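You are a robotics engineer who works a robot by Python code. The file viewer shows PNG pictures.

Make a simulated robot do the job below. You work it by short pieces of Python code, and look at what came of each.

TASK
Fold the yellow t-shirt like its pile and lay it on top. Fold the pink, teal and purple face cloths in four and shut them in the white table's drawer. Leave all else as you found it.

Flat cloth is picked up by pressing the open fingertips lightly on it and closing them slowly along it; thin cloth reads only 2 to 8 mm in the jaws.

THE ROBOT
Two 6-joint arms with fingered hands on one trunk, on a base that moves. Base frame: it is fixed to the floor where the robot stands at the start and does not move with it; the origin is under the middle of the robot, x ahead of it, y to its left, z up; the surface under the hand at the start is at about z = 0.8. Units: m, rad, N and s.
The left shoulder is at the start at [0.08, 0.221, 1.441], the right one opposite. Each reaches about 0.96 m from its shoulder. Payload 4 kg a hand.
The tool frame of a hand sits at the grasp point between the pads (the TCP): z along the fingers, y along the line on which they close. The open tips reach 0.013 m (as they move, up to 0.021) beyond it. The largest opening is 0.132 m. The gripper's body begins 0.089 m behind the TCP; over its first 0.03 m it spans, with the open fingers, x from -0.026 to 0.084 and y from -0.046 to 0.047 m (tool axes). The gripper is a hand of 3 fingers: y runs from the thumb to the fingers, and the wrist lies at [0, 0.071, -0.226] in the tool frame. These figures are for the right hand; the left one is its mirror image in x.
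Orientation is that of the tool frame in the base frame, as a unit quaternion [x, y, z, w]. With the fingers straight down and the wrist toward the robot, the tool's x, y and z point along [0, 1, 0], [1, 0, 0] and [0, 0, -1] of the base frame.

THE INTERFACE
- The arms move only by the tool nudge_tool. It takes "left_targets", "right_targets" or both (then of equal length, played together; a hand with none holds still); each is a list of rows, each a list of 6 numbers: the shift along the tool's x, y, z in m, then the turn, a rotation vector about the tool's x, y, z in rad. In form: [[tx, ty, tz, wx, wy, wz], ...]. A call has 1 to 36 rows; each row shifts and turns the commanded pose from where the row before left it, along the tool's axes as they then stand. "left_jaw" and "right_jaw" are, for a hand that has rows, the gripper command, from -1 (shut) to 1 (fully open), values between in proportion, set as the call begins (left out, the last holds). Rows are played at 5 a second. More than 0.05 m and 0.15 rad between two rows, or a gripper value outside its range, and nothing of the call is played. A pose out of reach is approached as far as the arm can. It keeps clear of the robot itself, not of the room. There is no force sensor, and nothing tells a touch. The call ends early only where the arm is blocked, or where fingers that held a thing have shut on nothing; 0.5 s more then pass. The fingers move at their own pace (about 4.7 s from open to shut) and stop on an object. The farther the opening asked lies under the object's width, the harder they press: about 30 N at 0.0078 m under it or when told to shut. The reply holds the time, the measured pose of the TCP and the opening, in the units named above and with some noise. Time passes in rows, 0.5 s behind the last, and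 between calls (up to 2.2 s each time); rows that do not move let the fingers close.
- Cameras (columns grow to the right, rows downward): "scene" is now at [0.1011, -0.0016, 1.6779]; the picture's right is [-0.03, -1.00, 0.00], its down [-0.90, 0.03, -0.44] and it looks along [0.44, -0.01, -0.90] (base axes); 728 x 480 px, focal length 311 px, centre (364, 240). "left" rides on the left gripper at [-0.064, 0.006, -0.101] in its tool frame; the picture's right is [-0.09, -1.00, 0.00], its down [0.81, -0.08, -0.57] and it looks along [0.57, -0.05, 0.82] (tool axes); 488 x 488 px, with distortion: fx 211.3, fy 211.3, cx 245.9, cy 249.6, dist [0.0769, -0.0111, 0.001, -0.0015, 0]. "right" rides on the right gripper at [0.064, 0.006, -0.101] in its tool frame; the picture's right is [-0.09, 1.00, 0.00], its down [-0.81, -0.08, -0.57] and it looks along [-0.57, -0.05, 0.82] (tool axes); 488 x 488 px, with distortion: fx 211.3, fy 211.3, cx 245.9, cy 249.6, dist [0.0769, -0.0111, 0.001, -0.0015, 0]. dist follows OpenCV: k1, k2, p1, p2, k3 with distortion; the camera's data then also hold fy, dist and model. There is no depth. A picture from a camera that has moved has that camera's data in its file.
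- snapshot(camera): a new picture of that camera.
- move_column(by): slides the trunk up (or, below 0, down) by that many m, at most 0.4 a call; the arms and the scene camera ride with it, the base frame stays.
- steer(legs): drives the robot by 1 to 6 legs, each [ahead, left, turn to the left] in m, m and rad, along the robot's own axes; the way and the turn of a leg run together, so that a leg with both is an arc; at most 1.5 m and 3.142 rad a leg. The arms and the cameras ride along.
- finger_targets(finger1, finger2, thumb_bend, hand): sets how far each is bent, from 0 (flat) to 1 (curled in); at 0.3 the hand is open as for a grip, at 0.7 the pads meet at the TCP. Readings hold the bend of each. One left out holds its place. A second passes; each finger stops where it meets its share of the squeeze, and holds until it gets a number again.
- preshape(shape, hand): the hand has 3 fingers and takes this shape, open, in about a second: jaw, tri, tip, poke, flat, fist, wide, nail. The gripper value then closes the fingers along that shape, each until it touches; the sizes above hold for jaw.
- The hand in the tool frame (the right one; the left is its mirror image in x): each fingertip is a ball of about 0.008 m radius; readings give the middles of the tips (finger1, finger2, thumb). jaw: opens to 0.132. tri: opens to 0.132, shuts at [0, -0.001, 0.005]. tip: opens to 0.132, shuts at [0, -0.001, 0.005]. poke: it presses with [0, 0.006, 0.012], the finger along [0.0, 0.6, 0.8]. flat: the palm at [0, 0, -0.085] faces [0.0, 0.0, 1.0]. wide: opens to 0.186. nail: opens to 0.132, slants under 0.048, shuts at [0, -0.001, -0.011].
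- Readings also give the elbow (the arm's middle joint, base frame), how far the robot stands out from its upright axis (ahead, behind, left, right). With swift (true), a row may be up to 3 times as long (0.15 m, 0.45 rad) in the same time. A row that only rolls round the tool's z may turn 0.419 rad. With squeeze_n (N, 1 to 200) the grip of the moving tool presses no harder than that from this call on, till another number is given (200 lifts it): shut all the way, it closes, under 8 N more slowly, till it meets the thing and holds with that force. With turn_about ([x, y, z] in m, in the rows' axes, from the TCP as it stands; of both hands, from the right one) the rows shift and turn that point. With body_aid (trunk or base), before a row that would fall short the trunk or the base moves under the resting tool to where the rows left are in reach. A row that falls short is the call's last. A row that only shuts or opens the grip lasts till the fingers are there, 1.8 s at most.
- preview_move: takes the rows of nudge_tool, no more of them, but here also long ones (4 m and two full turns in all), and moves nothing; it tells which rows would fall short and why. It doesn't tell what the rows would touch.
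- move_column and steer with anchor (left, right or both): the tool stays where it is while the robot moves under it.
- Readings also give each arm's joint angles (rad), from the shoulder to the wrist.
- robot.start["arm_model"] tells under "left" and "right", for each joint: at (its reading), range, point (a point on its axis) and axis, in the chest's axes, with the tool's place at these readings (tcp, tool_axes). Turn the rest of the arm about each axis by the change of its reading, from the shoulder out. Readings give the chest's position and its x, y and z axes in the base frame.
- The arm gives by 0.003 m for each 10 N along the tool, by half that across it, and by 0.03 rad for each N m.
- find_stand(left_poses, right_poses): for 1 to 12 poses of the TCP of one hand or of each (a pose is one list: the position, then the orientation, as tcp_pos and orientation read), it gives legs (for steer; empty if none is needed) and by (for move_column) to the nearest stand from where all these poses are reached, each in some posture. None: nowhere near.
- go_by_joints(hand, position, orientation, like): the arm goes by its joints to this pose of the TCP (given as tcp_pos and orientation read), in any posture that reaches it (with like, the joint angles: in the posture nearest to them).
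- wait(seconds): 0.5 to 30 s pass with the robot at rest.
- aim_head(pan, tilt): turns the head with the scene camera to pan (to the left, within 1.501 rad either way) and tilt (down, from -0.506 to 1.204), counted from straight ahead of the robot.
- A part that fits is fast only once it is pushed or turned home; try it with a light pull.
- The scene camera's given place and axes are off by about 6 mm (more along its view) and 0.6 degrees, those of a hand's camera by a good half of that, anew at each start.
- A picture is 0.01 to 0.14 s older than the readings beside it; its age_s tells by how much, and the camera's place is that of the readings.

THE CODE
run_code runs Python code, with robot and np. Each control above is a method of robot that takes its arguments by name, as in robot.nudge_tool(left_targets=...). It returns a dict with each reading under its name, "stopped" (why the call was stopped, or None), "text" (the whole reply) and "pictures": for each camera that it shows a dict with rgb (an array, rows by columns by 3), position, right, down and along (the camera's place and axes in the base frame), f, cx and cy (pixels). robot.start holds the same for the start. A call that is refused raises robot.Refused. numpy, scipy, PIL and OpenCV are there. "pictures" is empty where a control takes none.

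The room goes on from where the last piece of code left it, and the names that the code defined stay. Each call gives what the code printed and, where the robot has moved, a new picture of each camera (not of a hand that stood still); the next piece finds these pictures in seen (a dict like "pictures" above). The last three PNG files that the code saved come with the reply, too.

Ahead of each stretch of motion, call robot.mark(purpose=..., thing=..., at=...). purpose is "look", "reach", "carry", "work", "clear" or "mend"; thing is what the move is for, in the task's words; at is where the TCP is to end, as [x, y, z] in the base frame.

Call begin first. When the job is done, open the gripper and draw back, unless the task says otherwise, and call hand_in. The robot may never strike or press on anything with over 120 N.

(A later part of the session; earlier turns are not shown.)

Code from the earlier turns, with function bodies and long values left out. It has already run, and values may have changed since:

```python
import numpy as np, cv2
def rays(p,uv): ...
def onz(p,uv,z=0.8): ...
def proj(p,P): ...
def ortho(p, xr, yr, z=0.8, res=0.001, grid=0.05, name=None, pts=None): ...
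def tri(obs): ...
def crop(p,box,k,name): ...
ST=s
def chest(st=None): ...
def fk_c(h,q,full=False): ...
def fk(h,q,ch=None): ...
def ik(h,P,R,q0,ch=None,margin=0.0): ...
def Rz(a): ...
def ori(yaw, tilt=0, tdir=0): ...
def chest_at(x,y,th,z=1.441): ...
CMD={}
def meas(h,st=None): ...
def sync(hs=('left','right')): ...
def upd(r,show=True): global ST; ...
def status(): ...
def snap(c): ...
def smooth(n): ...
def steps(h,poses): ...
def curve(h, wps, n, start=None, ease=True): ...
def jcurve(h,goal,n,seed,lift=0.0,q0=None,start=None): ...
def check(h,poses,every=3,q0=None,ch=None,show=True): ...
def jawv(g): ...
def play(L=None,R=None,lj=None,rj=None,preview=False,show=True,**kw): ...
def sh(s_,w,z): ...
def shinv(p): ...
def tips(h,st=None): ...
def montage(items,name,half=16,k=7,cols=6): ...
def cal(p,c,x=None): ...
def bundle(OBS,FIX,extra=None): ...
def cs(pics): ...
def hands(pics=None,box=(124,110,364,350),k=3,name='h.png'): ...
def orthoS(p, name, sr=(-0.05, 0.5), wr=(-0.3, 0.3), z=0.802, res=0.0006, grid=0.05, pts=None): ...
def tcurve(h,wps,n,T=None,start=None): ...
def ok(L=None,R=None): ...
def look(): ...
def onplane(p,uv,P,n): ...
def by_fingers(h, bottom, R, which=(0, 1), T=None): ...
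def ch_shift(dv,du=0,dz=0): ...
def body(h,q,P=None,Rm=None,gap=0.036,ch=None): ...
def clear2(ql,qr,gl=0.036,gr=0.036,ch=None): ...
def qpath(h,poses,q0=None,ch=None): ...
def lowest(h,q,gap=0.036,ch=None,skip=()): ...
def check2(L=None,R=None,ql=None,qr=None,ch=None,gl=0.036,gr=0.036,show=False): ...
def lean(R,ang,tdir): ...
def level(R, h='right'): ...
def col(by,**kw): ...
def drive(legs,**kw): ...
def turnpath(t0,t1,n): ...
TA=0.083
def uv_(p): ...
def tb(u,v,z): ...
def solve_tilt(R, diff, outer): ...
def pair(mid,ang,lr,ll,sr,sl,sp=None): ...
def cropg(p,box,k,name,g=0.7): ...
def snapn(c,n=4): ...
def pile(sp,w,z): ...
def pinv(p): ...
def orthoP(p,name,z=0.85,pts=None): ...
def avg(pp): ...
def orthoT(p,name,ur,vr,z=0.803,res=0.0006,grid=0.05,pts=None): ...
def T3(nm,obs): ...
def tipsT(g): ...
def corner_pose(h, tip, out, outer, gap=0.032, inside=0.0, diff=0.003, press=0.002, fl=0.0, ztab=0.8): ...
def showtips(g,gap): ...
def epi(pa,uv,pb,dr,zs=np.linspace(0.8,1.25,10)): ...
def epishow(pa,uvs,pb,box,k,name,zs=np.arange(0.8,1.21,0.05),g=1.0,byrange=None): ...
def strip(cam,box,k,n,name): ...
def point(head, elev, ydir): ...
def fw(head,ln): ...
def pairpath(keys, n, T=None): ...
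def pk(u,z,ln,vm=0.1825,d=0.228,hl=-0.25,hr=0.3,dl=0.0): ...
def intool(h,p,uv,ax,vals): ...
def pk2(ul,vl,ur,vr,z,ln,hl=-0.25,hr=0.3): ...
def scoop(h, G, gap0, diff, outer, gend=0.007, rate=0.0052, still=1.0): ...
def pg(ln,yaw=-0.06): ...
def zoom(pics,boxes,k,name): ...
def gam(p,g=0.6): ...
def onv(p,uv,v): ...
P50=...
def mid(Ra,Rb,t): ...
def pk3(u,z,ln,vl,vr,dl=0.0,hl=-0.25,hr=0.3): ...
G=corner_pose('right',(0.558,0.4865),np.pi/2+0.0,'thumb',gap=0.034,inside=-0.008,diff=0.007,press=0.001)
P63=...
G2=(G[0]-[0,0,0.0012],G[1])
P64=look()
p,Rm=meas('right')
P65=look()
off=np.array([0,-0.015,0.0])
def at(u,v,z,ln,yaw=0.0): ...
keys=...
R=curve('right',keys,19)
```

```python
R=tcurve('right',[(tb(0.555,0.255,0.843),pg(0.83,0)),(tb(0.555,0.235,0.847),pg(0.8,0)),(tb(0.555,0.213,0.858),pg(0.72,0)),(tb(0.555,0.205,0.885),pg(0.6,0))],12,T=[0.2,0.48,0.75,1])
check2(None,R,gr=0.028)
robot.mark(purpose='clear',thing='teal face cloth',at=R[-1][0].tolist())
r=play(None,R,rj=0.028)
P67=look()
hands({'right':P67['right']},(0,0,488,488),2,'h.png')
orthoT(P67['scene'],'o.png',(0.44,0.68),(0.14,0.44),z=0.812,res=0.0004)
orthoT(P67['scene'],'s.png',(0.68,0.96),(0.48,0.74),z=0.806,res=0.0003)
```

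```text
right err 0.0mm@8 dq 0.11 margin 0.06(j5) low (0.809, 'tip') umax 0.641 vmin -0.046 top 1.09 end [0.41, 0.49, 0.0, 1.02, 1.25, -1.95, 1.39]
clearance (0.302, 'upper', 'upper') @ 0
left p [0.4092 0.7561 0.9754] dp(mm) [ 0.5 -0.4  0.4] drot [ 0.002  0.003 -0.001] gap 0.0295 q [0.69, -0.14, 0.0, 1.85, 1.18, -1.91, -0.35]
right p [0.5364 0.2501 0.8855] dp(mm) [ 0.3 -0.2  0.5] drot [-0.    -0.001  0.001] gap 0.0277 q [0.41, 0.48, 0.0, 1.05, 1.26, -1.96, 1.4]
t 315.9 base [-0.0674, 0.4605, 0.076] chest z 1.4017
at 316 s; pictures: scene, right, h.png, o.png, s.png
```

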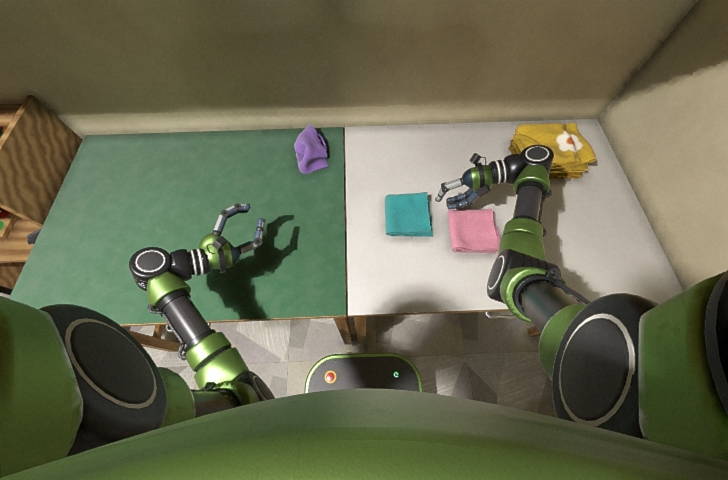

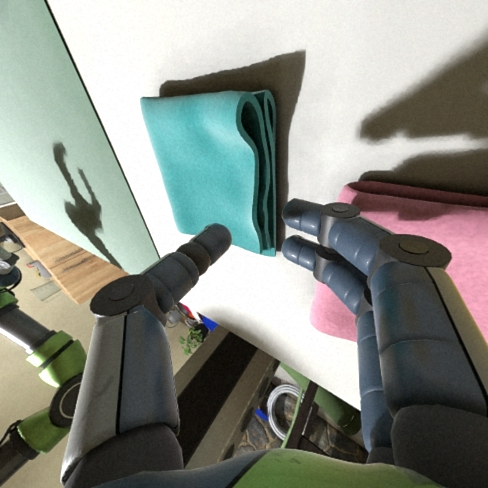

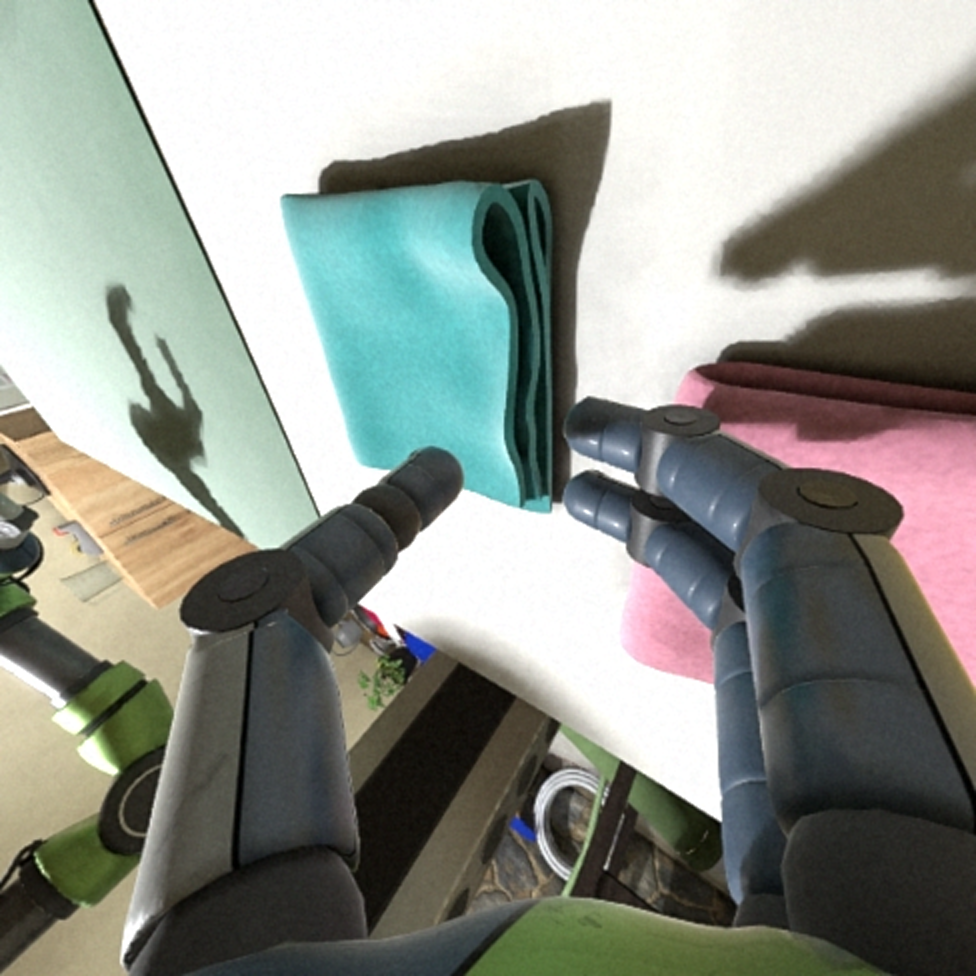

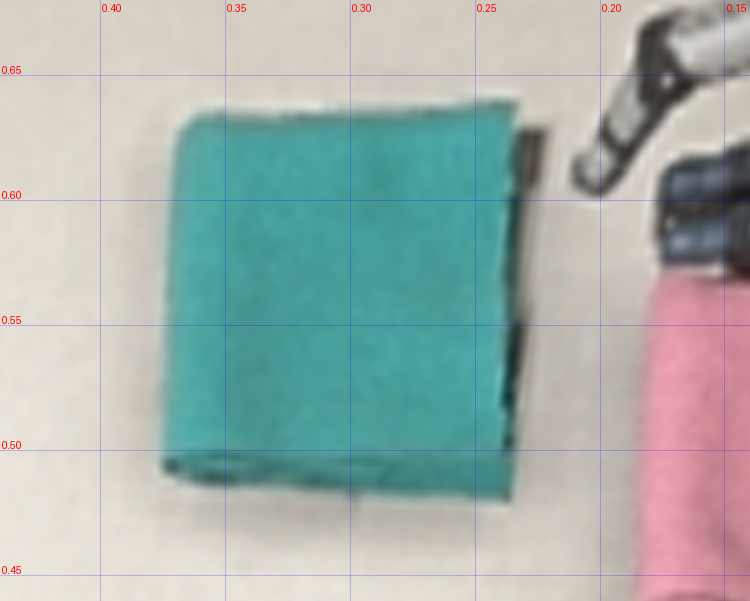

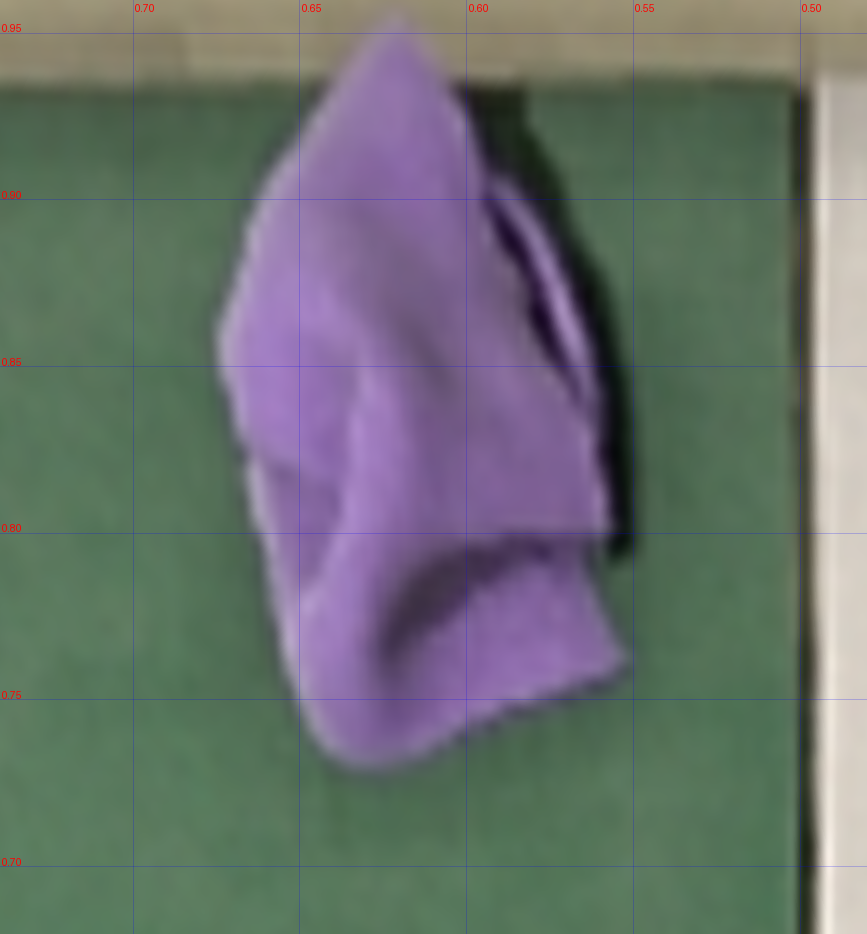

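```python
sync();print(uv_(np.r_[ST['robot x, y, heading'][:2],0]))
for du,dv in ((0.025,0.2),(0.025,0.12),(0.025,0.26)):
  for dz in (-0.06,-0.1,-0.14):
    o=[]
    for out,fl in ((-1.55,0.04),(-1.75,0.04)):
        g=corner_pose('right',(0.767,0.565),out,'fingers',gap=0.034,inside=0.0,diff=0.0015,fl=fl,press=0.001)
        q,e=ik('right',g[0],g[1],[-0.3,0.9,0,0.6,0.6,-1.3,1.9],ch_shift(dv,du,dz));o.append((np.round(q,2).tolist(),round(float(e),4)))
    print(du,dv,dz,o)
print({k:v for k,v in ST.items() if 'stand' in k or 'ahead' in k or 'column' in k or 'trunk' in k})
Z=zoom([P67['scene'],gam(P63['left'],0.8),gam(P50['right'],0.8)],[(285,120,340,180),(200,175,285,245),(0,0,110,110)],[11,8,6],'h.png')
```

```text
[-0.029  0.465  0.   ]
0.025 0.2 -0.06 [([-0.13, 1.04, 0.0, 0.21, 0.74, -1.2, 1.39], 0.0236), ([-0.13, 1.04, 0.0, 0.21, 0.75, -1.08, 1.55], 0.0174)]
0.025 0.2 -0.1 [([-0.12, 1.1, 0.0, 0.21, 0.73, -1.26, 1.44], 0.0109), ([-0.13, 1.09, 0.0, 0.21, 0.73, -1.14, 1.6], 0.0045)]
0.025 0.2 -0.14 [([-0.12, 1.14, 0.0, 0.23, 0.72, -1.33, 1.49], 0.0), ([-0.13, 1.01, 0.0, 0.51, 0.68, -1.31, 1.75], 0.0)]
0.025 0.12 -0.06 [([-0.24, 1.05, 0.0, 0.21, 0.75, -1.11, 1.47], 0.0346), ([-0.25, 1.05, 0.0, 0.21, 0.75, -0.99, 1.63], 0.0288)]
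0.025 0.12 -0.1 [([-0.24, 1.1, 0.0, 0.21, 0.73, -1.17, 1.52], 0.0219), ([-0.25, 1.1, 0.0, 0.21, 0.72, -1.05, 1.69], 0.0159)]
0.025 0.12 -0.14 [([-0.24, 1.16, 0.0, 0.21, 0.72, -1.23, 1.56], 0.011), ([-0.24, 1.15, 0.0, 0.21, 0.7, -1.11, 1.73], 0.0049)]
0.025 0.26 -0.06 [([-0.04, 1.04, 0.0, 0.21, 0.73, -1.26, 1.33], 0.0199), ([-0.04, 1.04, 0.0, 0.21, 0.75, -1.14, 1.48], 0.0135)]
0.025 0.26 -0.1 [([-0.04, 1.1, 0.0, 0.21, 0.72, -1.32, 1.37], 0.0072), ([-0.04, 1.09, 0.0, 0.21, 0.73, -1.2, 1.53], 0.0006)]
0.025 0.26 -0.14 [([-0.04, 1.04, 0.0, 0.44, 0.7, -1.47, 1.49], 0.0), ([-0.04, 0.97, 0.0, 0.59, 0.68, -1.4, 1.7], 0.0)]
{'trunk travel left (down, up)': [-0.654, 0.186], 'stands out': [0.67, 0.29, 0.49, 0.49]}
at 316 s; pictures: h.png
```

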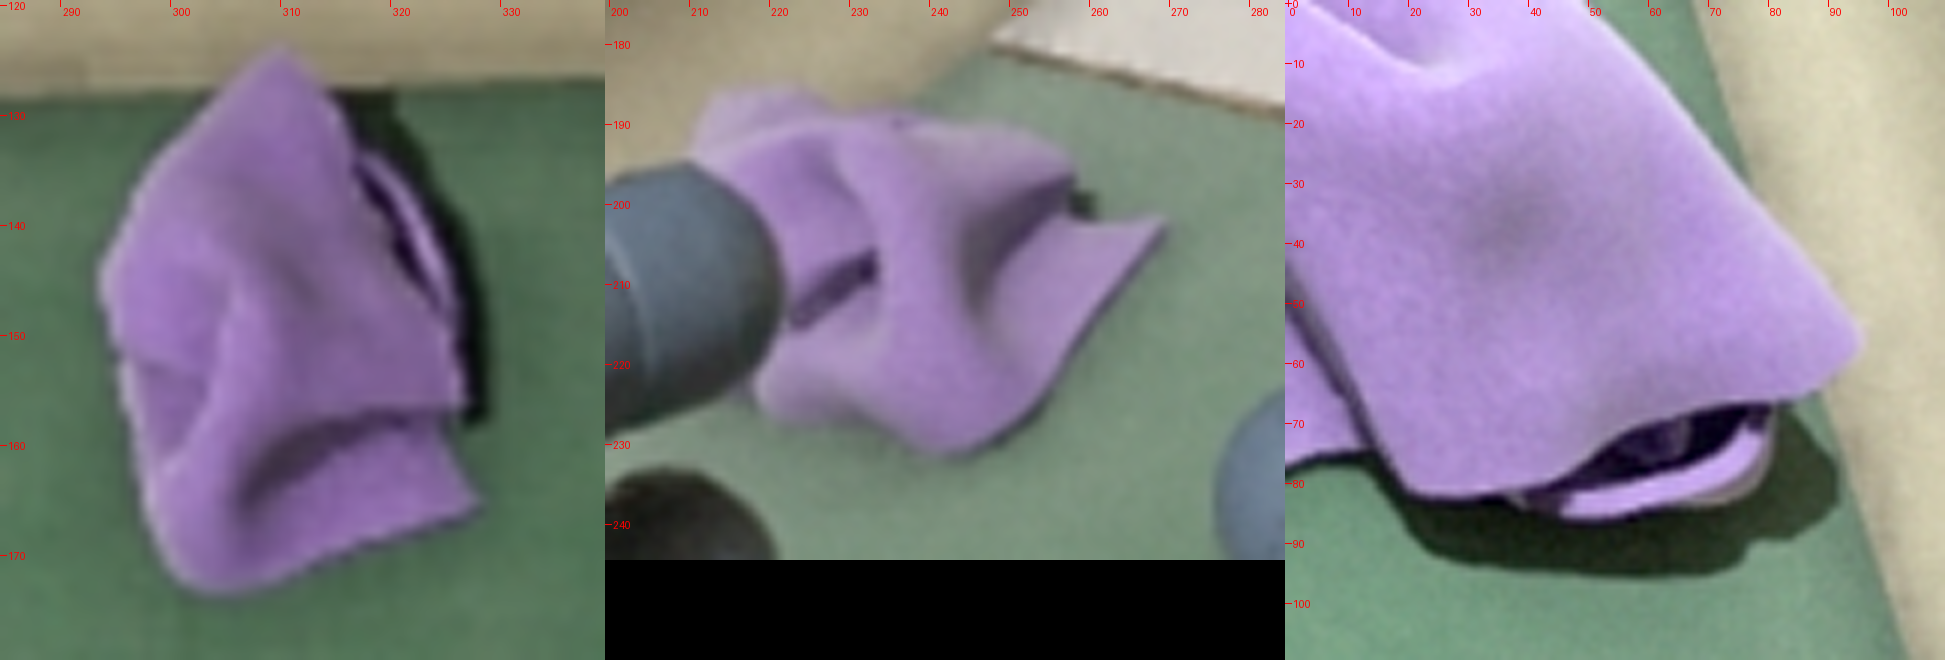

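```python
for dz in (0,-0.05,-0.1,-0.15):
    c=ch_shift(0,0,dz);q,e=ik('left',*CMD['left'],ST['left_joint angles'],c);print(dz,np.round(q,2),round(e,4),lowest('left',q,0.03,c))
Gp=corner_pose('right',(0.767,0.565),-1.68,'fingers',gap=0.034,inside=0.0,diff=0.0015,fl=0.04,press=0.001);showtips(Gp,0.034)
k=(Gp[0]+tb(-0.03-0.025,-0.03-0.25,0.085+0.15),lean(Gp[1],0.12,TA+1.2))
q,e=ik('right',k[0],k[1],[-0.05,0.9,0,0.8,0.7,-1.4,1.7]);print(np.round(q,2),e)
R=jcurve('right',k,10,q);check2(None,R,gr=0.034);ok(None,R)
```

```text
0 [ 0.68 -0.14  0.    1.84  1.18 -1.9  -0.35] 0.0 (0.944, 'finger')
-0.05 [ 0.68 -0.12  0.    1.97  1.23 -1.95 -0.2 ] 0.0 (0.915, 'fore')
-0.1 [ 0.68 -0.09  0.    2.09  1.29 -2.   -0.05] 0.0 (0.865, 'fore')
-0.15 [ 0.67 -0.05  0.    2.2   1.35 -2.01  0.11] 0.0072 (0.816, 'fore')
[[0.779, 0.564, 0.8], [0.755, 0.566, 0.799], [0.773, 0.616, 0.8]]
[ 0.03  0.83  0.    1.09  0.82 -1.71  1.83] 1.942648744714366e-08
right err 0.0mm@7 dq 0.06 margin 0.06(j5) low (0.862, 'tip') umax 0.789 vmin -0.035 top 1.32 end [0.03, 0.83, 0.0, 1.09, 0.82, -1.71, 1.83]
clearance (0.302, 'upper', 'upper') @ 0
every row is in reach
right fingertips at the last pose, as now bent (base frame): [[0.698, 0.346, 1.041], [0.674, 0.347, 1.039], [0.687, 0.391, 1.046]]
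at 316 s; pictures: scene
```

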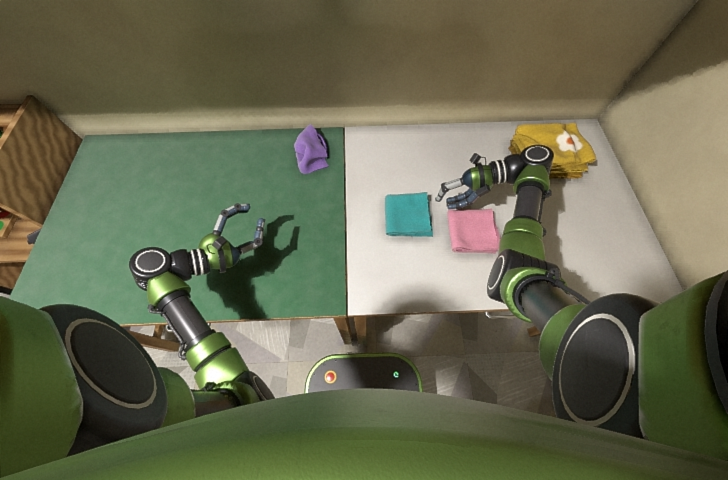

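```python
W=(tb(0.51,0.70,0.985),point(-0.5,-0.05,[1,0.5,0.5]))
errs=[]
for dz in (0,-0.08,-0.15):
    c=ch_shift(0,0,dz);q,e=ik('left',*W,ST['left_joint angles'],c);errs.append(e);print(dz,np.round(q,2),round(e,4),lowest('left',q,0.03,c))
L=curve('left',[W],10);check2(L,R,gl=0.03,gr=0.034)
if max(errs)<0.001 and ok(L,R):
    robot.mark(purpose='reach',thing='purple face cloth',at=Gp[0].tolist())
    r=play(L,R,rj=0.034,show=False)
    r=drive([[0.025,0.25,0.005]])
    if not r.get('stopped'):
        r=col(-0.15,anchor='left');print(r.get('stopped'))
    P68=look()
    hands(P68,(0,0,488,488),2,'h.png')
```

```text
0 [ 0.56 -0.11  0.    1.81  1.22 -1.73 -0.31] 0.0 (0.952, 'finger')
-0.08 [ 0.56 -0.08  0.    2.02  1.26 -1.81 -0.08] 0.0 (0.885, 'fore')
-0.15 [ 0.56 -0.02  0.    2.16  1.32 -1.87  0.13] 0.0 (0.817, 'fore')
left err 0.0mm@4 dq 0.02 margin 0.11(j5) low (0.944, 'finger') umax 0.535 vmin 0.611 top 0.00 end [0.56, -0.11, 0.0, 1.81, 1.22, -1.73, -0.31]
right err 0.0mm@7 dq 0.06 margin 0.06(j5) low (0.862, 'tip') umax 0.789 vmin -0.035 top 1.32 end [0.03, 0.83, 0.0, 1.09, 0.82, -1.71, 1.83]
clearance (0.302, 'upper', 'upper') @ 0
every row is in reach
left fingertips at the last pose, as now bent (base frame): [[0.462, 0.75, 1.006], [0.465, 0.762, 0.986], [0.445, 0.72, 0.973]]
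right fingertips at the last pose, as now bent (base frame): [[0.698, 0.346, 1.041], [0.674, 0.347, 1.039], [0.687, 0.391, 1.046]]
left p [0.454  0.9968 0.9845] dp(mm) [-0.1  0.7 -0.1] drot [ 0.    -0.003 -0.004] gap 0.0295 q [0.57, -0.12, 0.0, 1.82, 1.22, -1.74, -0.32]
right p [0.693  0.6265 1.0475] dp(mm) [0.1 0.5 0.1] drot [ 0.001  0.004 -0.001] gap 0.0331 q [0.03, 0.82, 0.0, 1.13, 0.82, -1.73, 1.85]
t 320.7 base [-0.0567, 0.7071, 0.087] chest z 1.4017
left p [0.454  0.9953 0.9852] dp(mm) [-0.1  0.7 -0.1] drot [ 0.    -0.003 -0.004] gap 0.0295 q [0.57, -0.02, 0.0, 2.18, 1.33, -1.88, 0.13]
right p [0.6924 0.6248 0.8979] dp(mm) [0.1 0.5 0.1] drot [ 0.001  0.004 -0.001] gap 0.0331 q [0.03, 0.82, 0.0, 1.13, 0.82, -1.73, 1.85]
t 323.5 base [-0.0567, 0.707, 0.085] chest z 1.2517
None
at 323 s; pictures: scene, right, left, h.png
```

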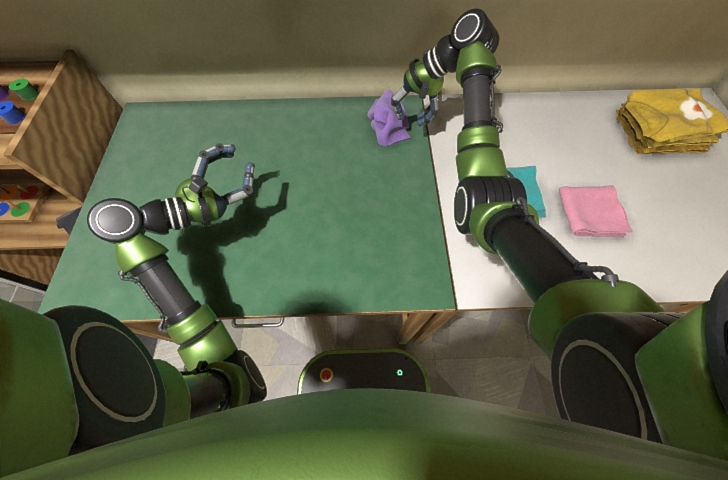

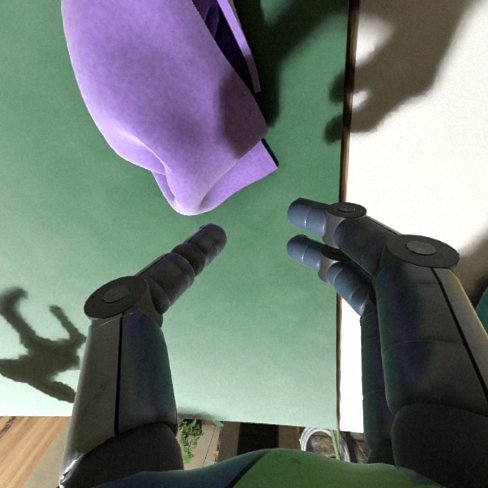

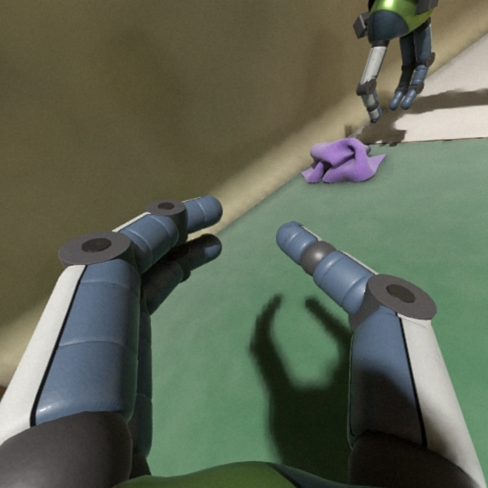

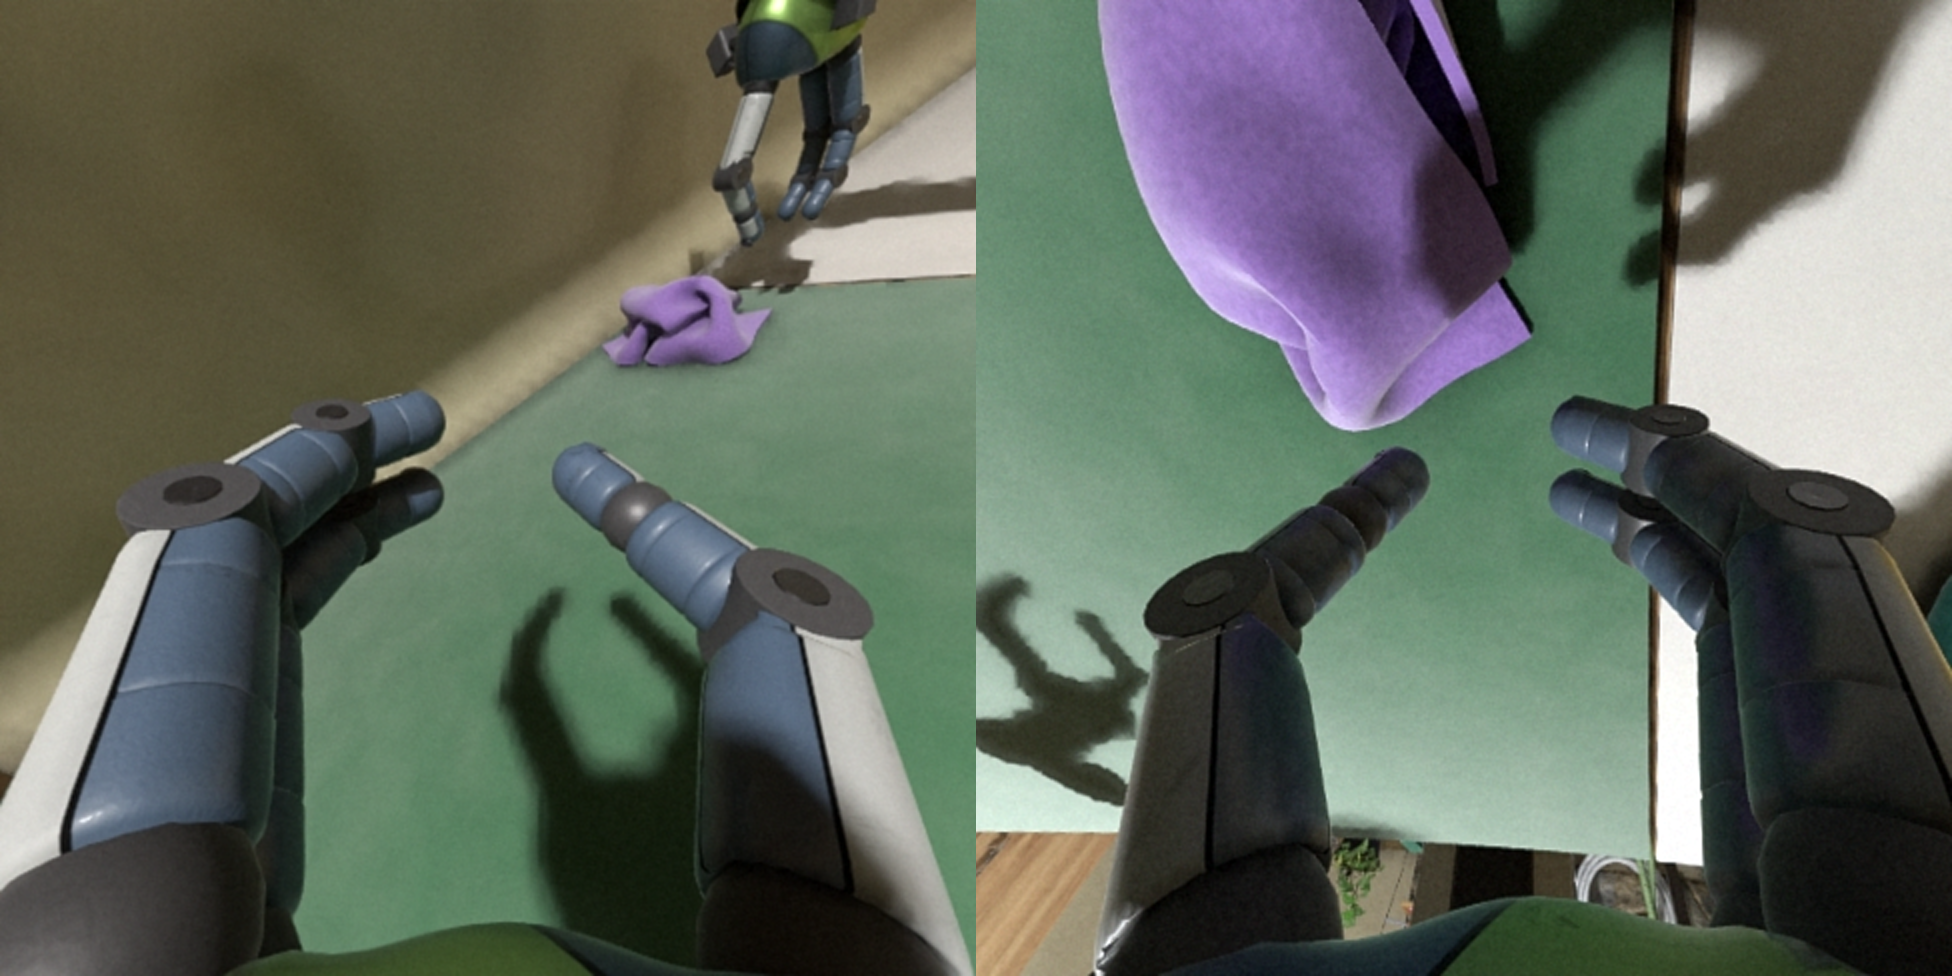

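```python
Z=zoom([P68['scene'],gam(P68['right'],0.8)],[(360,85,420,155),(150,80,300,225)],[13,6],'h.png')
orthoT(gam(P68['right'],0.8),'o.png',(0.70,0.86),(0.52,0.68),z=0.804,res=0.0002,grid=0.02)
```

```text
at 323 s; pictures: h.png, o.png
```

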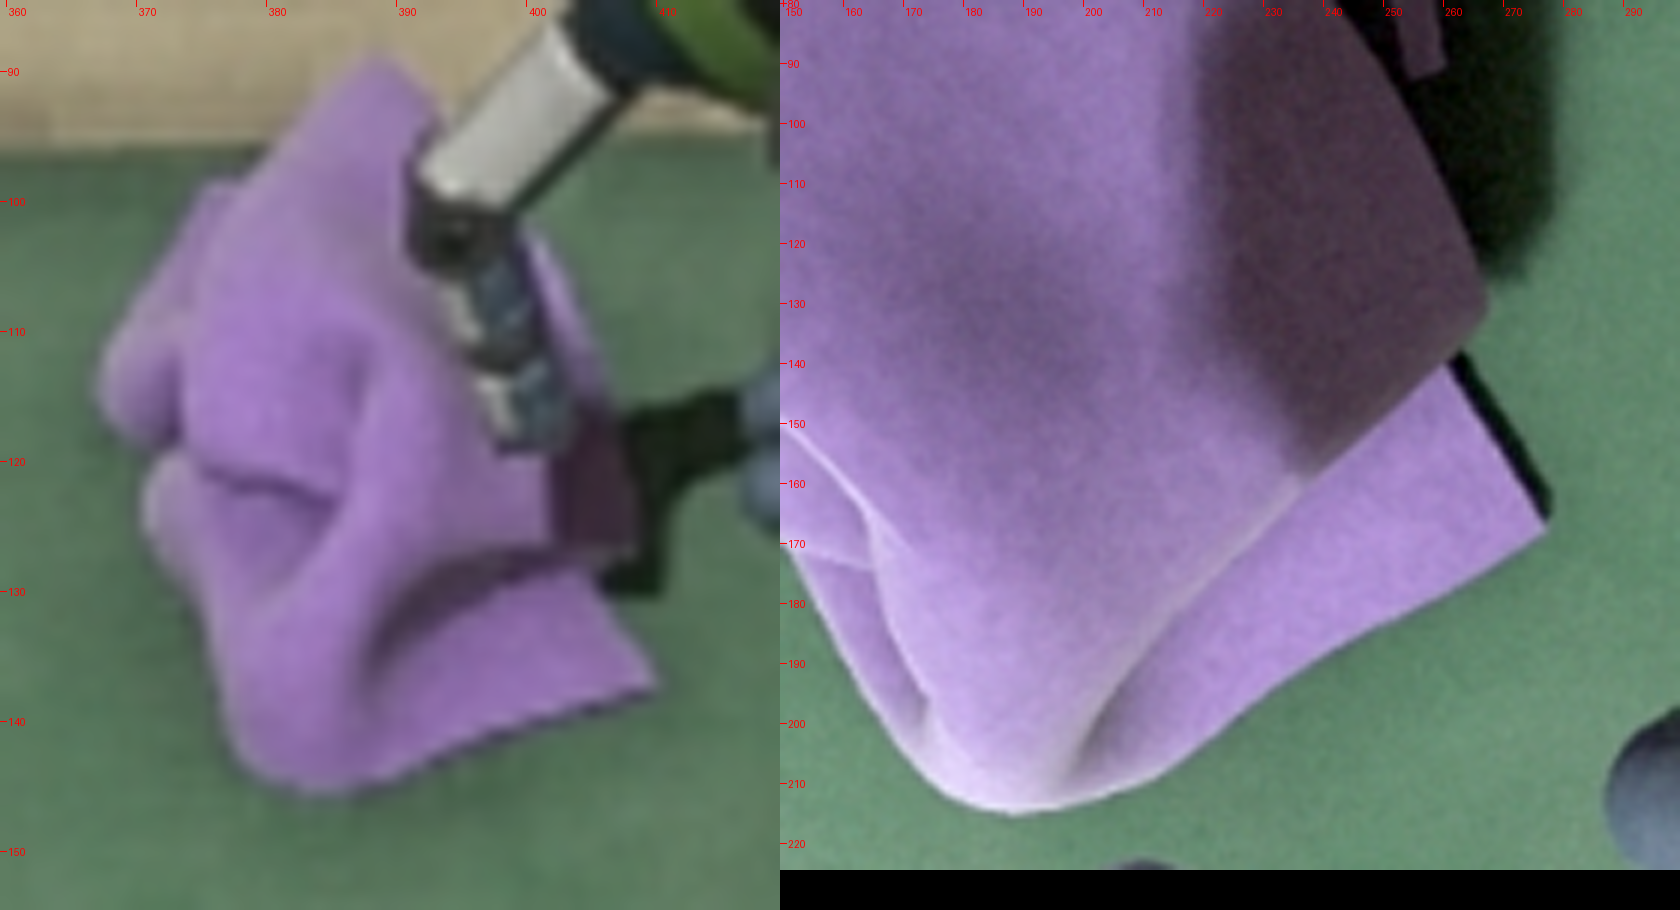

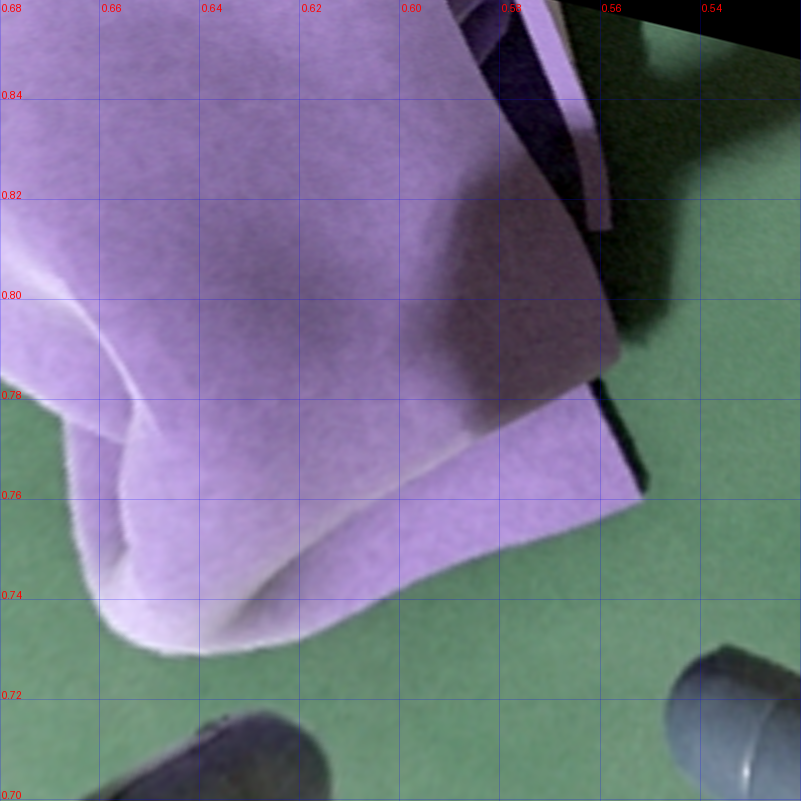

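```python
sync()
for out,fl in ((-1.28,0.08),(-1.28,0.12),(-1.35,0.1)):
    g=corner_pose('right',(0.7665,0.564),out,'fingers',gap=0.033,inside=0.0,diff=0.002,fl=fl,press=0.001)
    q,e=ik('right',g[0],g[1],ST['right_joint angles']);print(out,fl,np.round(q,2),round(e,4));showtips(g,0.033)
G=corner_pose('right',(0.7665,0.564),-1.28,'fingers',gap=0.033,inside=0.0,diff=0.002,fl=0.08,press=0.001)
R=curve('right',[(G[0]+tb(-0.012,-0.006,0.035),G[1]),(G[0]+tb(-0.006,-0.002,0.012),G[1]),G],11);check2(None,R,gr=0.033)
if ok(None,R):
    robot.mark(purpose='reach',thing='purple face cloth',at=G[0].tolist())
    r=play(None,R,rj=0.033)
    P69=look();print([uv_(t) for t in tips('right')])
    Z=zoom([P69['scene'],gam(P69['right'],0.7)],[(360,95,435,160),(140,140,340,320)],[11,5],'h.png')
```

```text
-1.28 0.08 [-0.03  1.05  0.    0.45  0.69 -1.63  1.28] 0.0
[[0.778, 0.567, 0.801], [0.755, 0.561, 0.799], [0.752, 0.612, 0.801]]
-1.28 0.12 [-0.03  0.97  0.    0.6   0.7  -1.65  1.3 ] 0.0
[[0.778, 0.567, 0.802], [0.755, 0.561, 0.799], [0.752, 0.612, 0.801]]
-1.35 0.1 [-0.04  0.98  0.    0.6   0.7  -1.62  1.37] 0.0
[[0.778, 0.567, 0.801], [0.755, 0.561, 0.799], [0.755, 0.613, 0.801]]
right err 0.0mm@9 dq 0.11 margin 0.22(j5) low (0.799, 'tip') umax 0.835 vmin 0.413 top 1.17 end [-0.03, 1.05, 0.0, 0.45, 0.69, -1.63, 1.28]
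clearance (0.302, 'upper', 'upper') @ 0
every row is in reach
right fingertips at the last pose, as now bent (base frame): [[0.729, 0.63, 0.809], [0.706, 0.621, 0.807], [0.699, 0.673, 0.809]]
left p [0.4533 0.9954 0.9851] dp(mm) [-0.7  0.1 -0.1] drot [ 0.    -0.001 -0.001] gap 0.0295 q [0.57, -0.02, 0.0, 2.17, 1.33, -1.88, 0.13]
right p [0.7078 0.6484 0.8162] dp(mm) [0.  0.1 3.3] drot [0.002 0.002 0.002] gap 0.0328 q [-0.04, 1.02, 0.0, 0.54, 0.7, -1.66, 1.31]
t 326.2 base [-0.0568, 0.707, 0.085] chest z 1.2519
[array([0.778, 0.568, 0.813]), array([0.755, 0.561, 0.81 ]), array([0.752, 0.612, 0.812])]
at 326 s; pictures: scene, right, h.png
```

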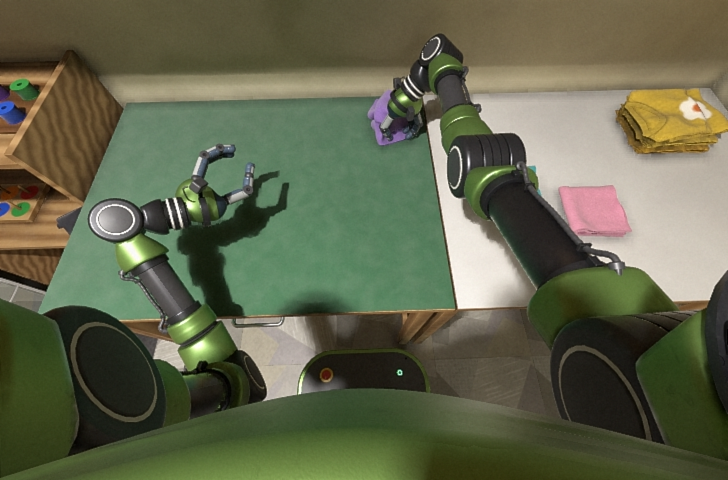

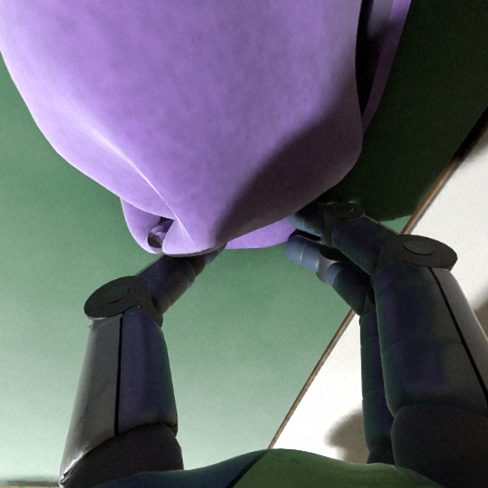

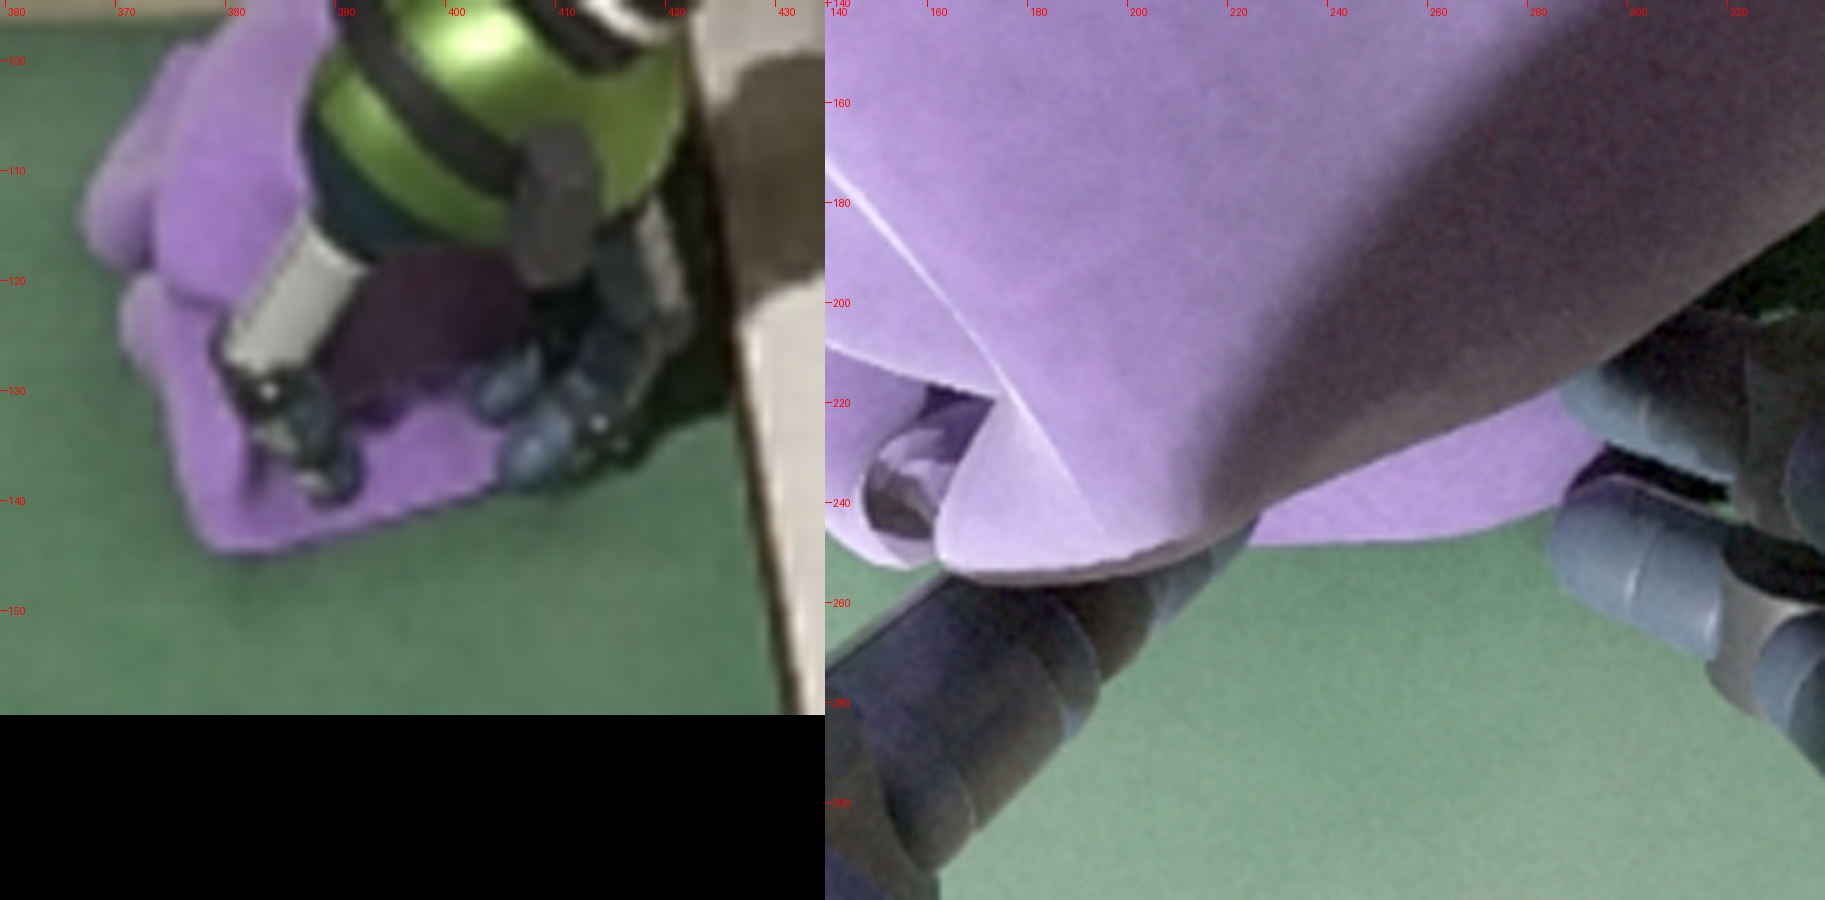

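```python
G=(G[0]-[0,0,0.0008],G[1])
r=play(None,[G]*7,rj=0)
P70=look();print(ST['right_fingertips'])
Z=zoom([P70['scene'],gam(P70['right'],0.7)],[(360,95,435,160),(140,140,340,320)],[11,5],'h.png')
```

```text
left p [0.4538 0.9954 0.985 ] dp(mm) [-0.2  0.1 -0.2] drot [ 0.    -0.001 -0.001] gap 0.0295 q [0.57, -0.02, 0.0, 2.17, 1.33, -1.88, 0.13]
right p [0.7097 0.649  0.8137] dp(mm) [1.9 0.7 1.6] drot [ 0.002 -0.005 -0.   ] gap 0.0122 q [-0.04, 1.01, 0.0, 0.53, 0.7, -1.66, 1.3]
t 329.1 base [-0.0567, 0.707, 0.085] chest z 1.2518
[[0.0123, 0.0078, 0.004], [-0.0126, 0.0098, 0.0012], [-0.0002, -0.0093, 0.0012]]
at 329 s; pictures: scene, right, h.png
```

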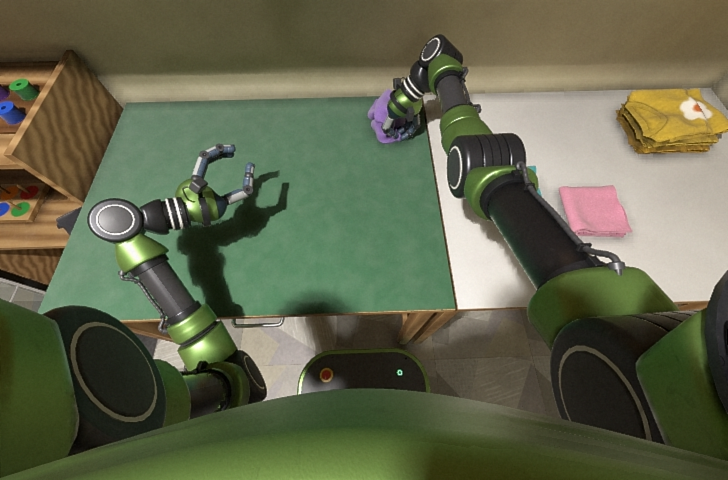

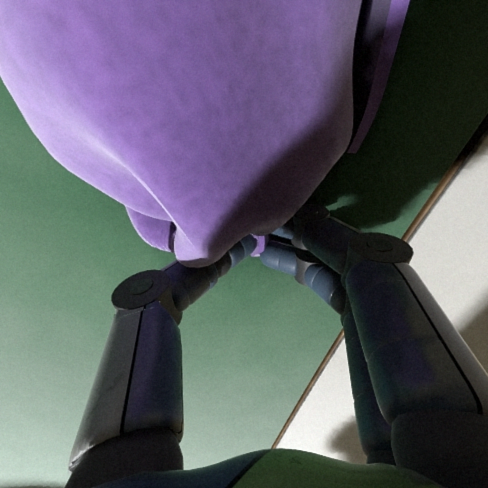

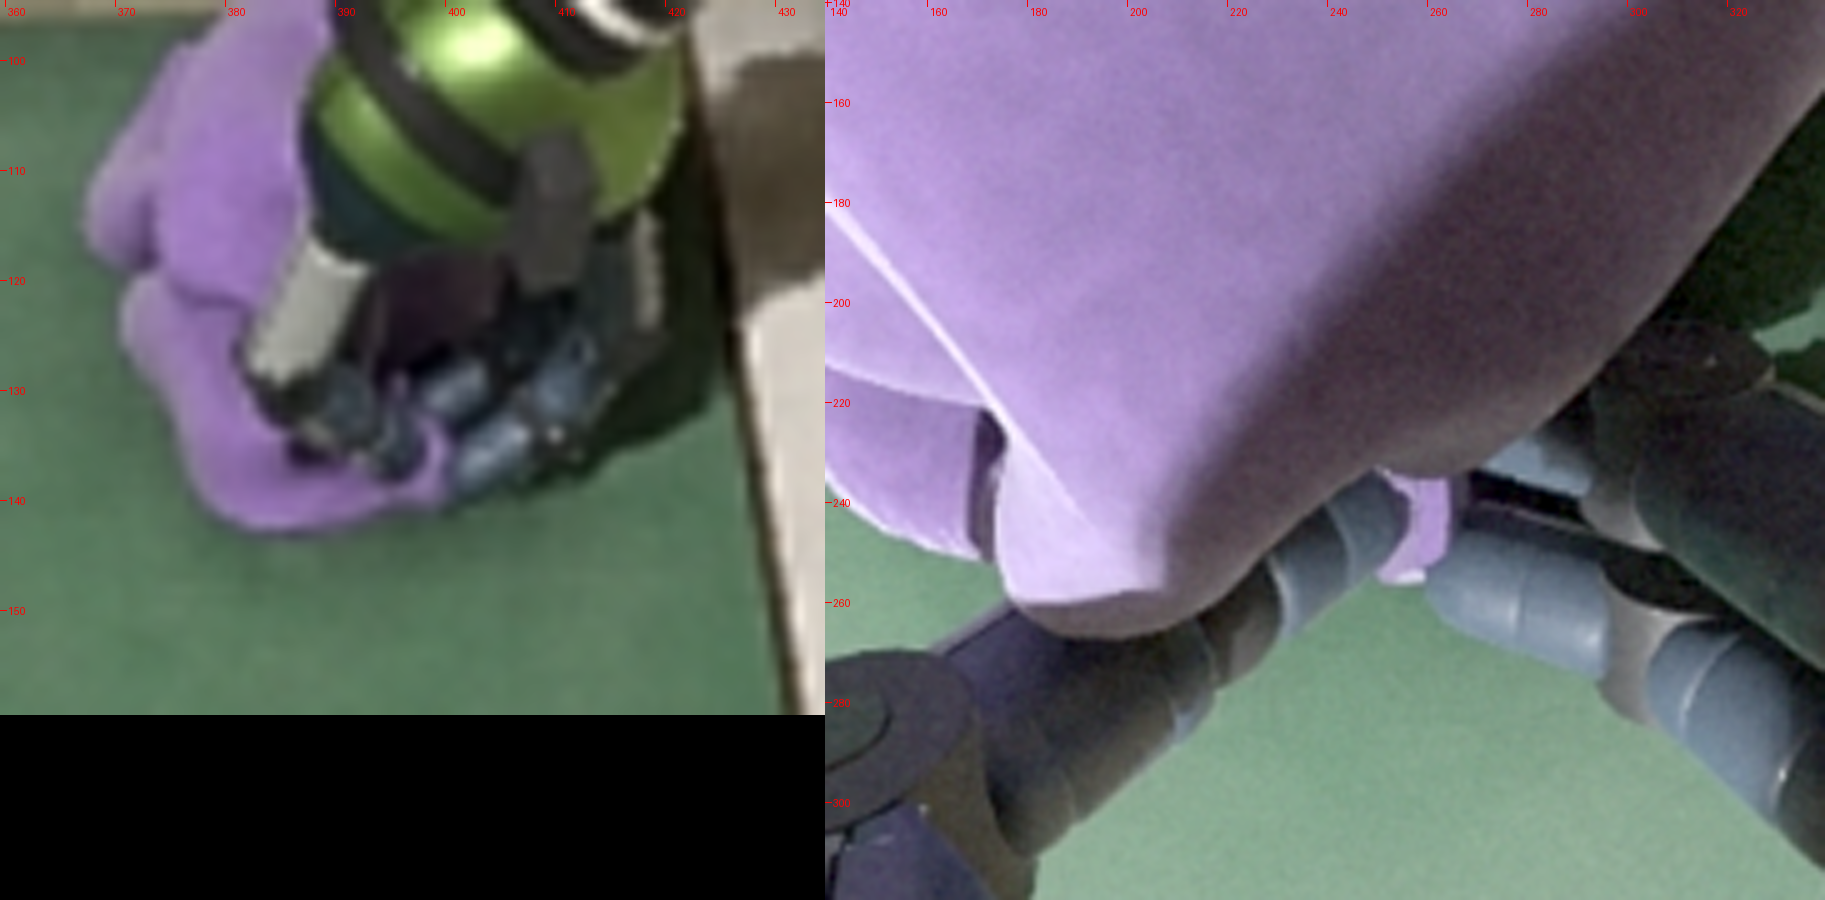

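```python
H=(tb(0.61,0.67,1.0),ori(0.25,1.35,0.25))
qH,e=ik('right',H[0],H[1],[-0.37,0.2,0,2.3,-0.1,-1.8,0.1]);print(np.round(qH,2),e)
k1=(G[0]+tb(-0.03,-0.003,0.045),G[1]);q1,_=ik('right',k1[0],k1[1],ST['right_joint angles'])
R=curve('right',[(G[0]+tb(-0.006,0,0.015),G[1]),k1],5,ease=False)+jcurve('right',H,19,qH,q0=q1,start=k1)
check2(None,R,gl=0.03,gr=0.012)
print([uv_(p).tolist() for p,_ in R[::3]])
c=ch_shift(0,0,0.185);print(ik('left',*CMD['left'],ST['left_joint angles'],c))
```

```text
[-0.42  0.17  0.    2.24 -0.15 -1.77  0.17] 6.61528458825951e-09
right err 0.0mm@18 dq 0.10 margin 0.15(j5) low (0.809, 'tip') umax 0.831 vmin 0.421 top 1.16 end [-0.42, 0.17, 0.0, 2.24, -0.15, -1.77, 0.17]
clearance (0.191, 'tip', 'cam') @ 20
[[0.755, 0.587, 0.823], [0.737, 0.586, 0.849], [0.732, 0.588, 0.855], [0.739, 0.607, 0.856], [0.733, 0.627, 0.874], [0.711, 0.647, 0.906], [0.673, 0.663, 0.947], [0.623, 0.67, 0.99]]
(array([ 0.5653, -0.1094,  0.    ,  1.7068,  1.2023, -1.7008, -0.4086]), np.float64(3.488484320985783e-13))
at 329 s; pictures: none, as the robot has not moved
```

```python
R=curve('right',[(G[0]+tb(-0.006,0,0.015),G[1]),k1],5,ease=False)+jcurve('right',H,19,qH,q0=q1,start=k1,lift=0.035)
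check2(None,R,gl=0.03,gr=0.012)
if ok(None,R):
    robot.mark(purpose='carry',thing='purple face cloth',at=(H[0]+[0,0,0.185]).tolist())
    r=play(None,R)
    if not r.get('stopped') and ST['right_finger_gap']>0.004:
        r=col(0.185,anchor='left');print(r.get('stopped'))
    P71=look()
    Z=zoom([P71['scene']],[(260,90,470,260)],[6],'s.png')
    hands(P71,(0,0,488,488),2,'h.png')
```

```text
right err 0.0mm@20 dq 0.10 margin 0.11(j5) low (0.809, 'tip') umax 0.831 vmin 0.421 top 1.18 end [-0.42, 0.17, 0.0, 2.24, -0.15, -1.77, 0.17]
clearance (0.193, 'tip', 'cam') @ 20
every row is in reach
right fingertips at the last pose, as now bent (base frame): [[0.555, 0.731, 1.006], [0.558, 0.707, 1.008], [0.551, 0.718, 0.99]]
left p [0.454  0.9957 0.9847] dp(mm) [ 0.   0.4 -0.5] drot [ 0.    -0.001 -0.001] gap 0.0295 q [0.57, -0.02, 0.0, 2.17, 1.33, -1.88, 0.13]
right p [0.5523 0.7185 0.9993] dp(mm) [-0.1  0.2 -0.7] drot [-0.004 -0.003  0.001] gap 0.0104 q [-0.42, 0.16, 0.0, 2.25, -0.16, -1.77, 0.17]
t 334.4 base [-0.0567, 0.707, 0.085] chest z 1.2518
left p [0.454 0.996 0.984] dp(mm) [ 0.   0.4 -0.5] drot [ 0.    -0.001 -0.001] gap 0.0295 q [0.57, -0.12, 0.0, 1.72, 1.2, -1.71, -0.41]
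right p [0.5527 0.7186 1.1835] dp(mm) [-0.1  0.2 -0.7] drot [-0.004 -0.003  0.001] gap 0.0104 q [-0.42, 0.16, 0.0, 2.25, -0.16, -1.77, 0.17]
t 337.8 base [-0.0567, 0.707, 0.085] chest z 1.4363
None
at 338 s; pictures: scene, right, s.png, h.png
```

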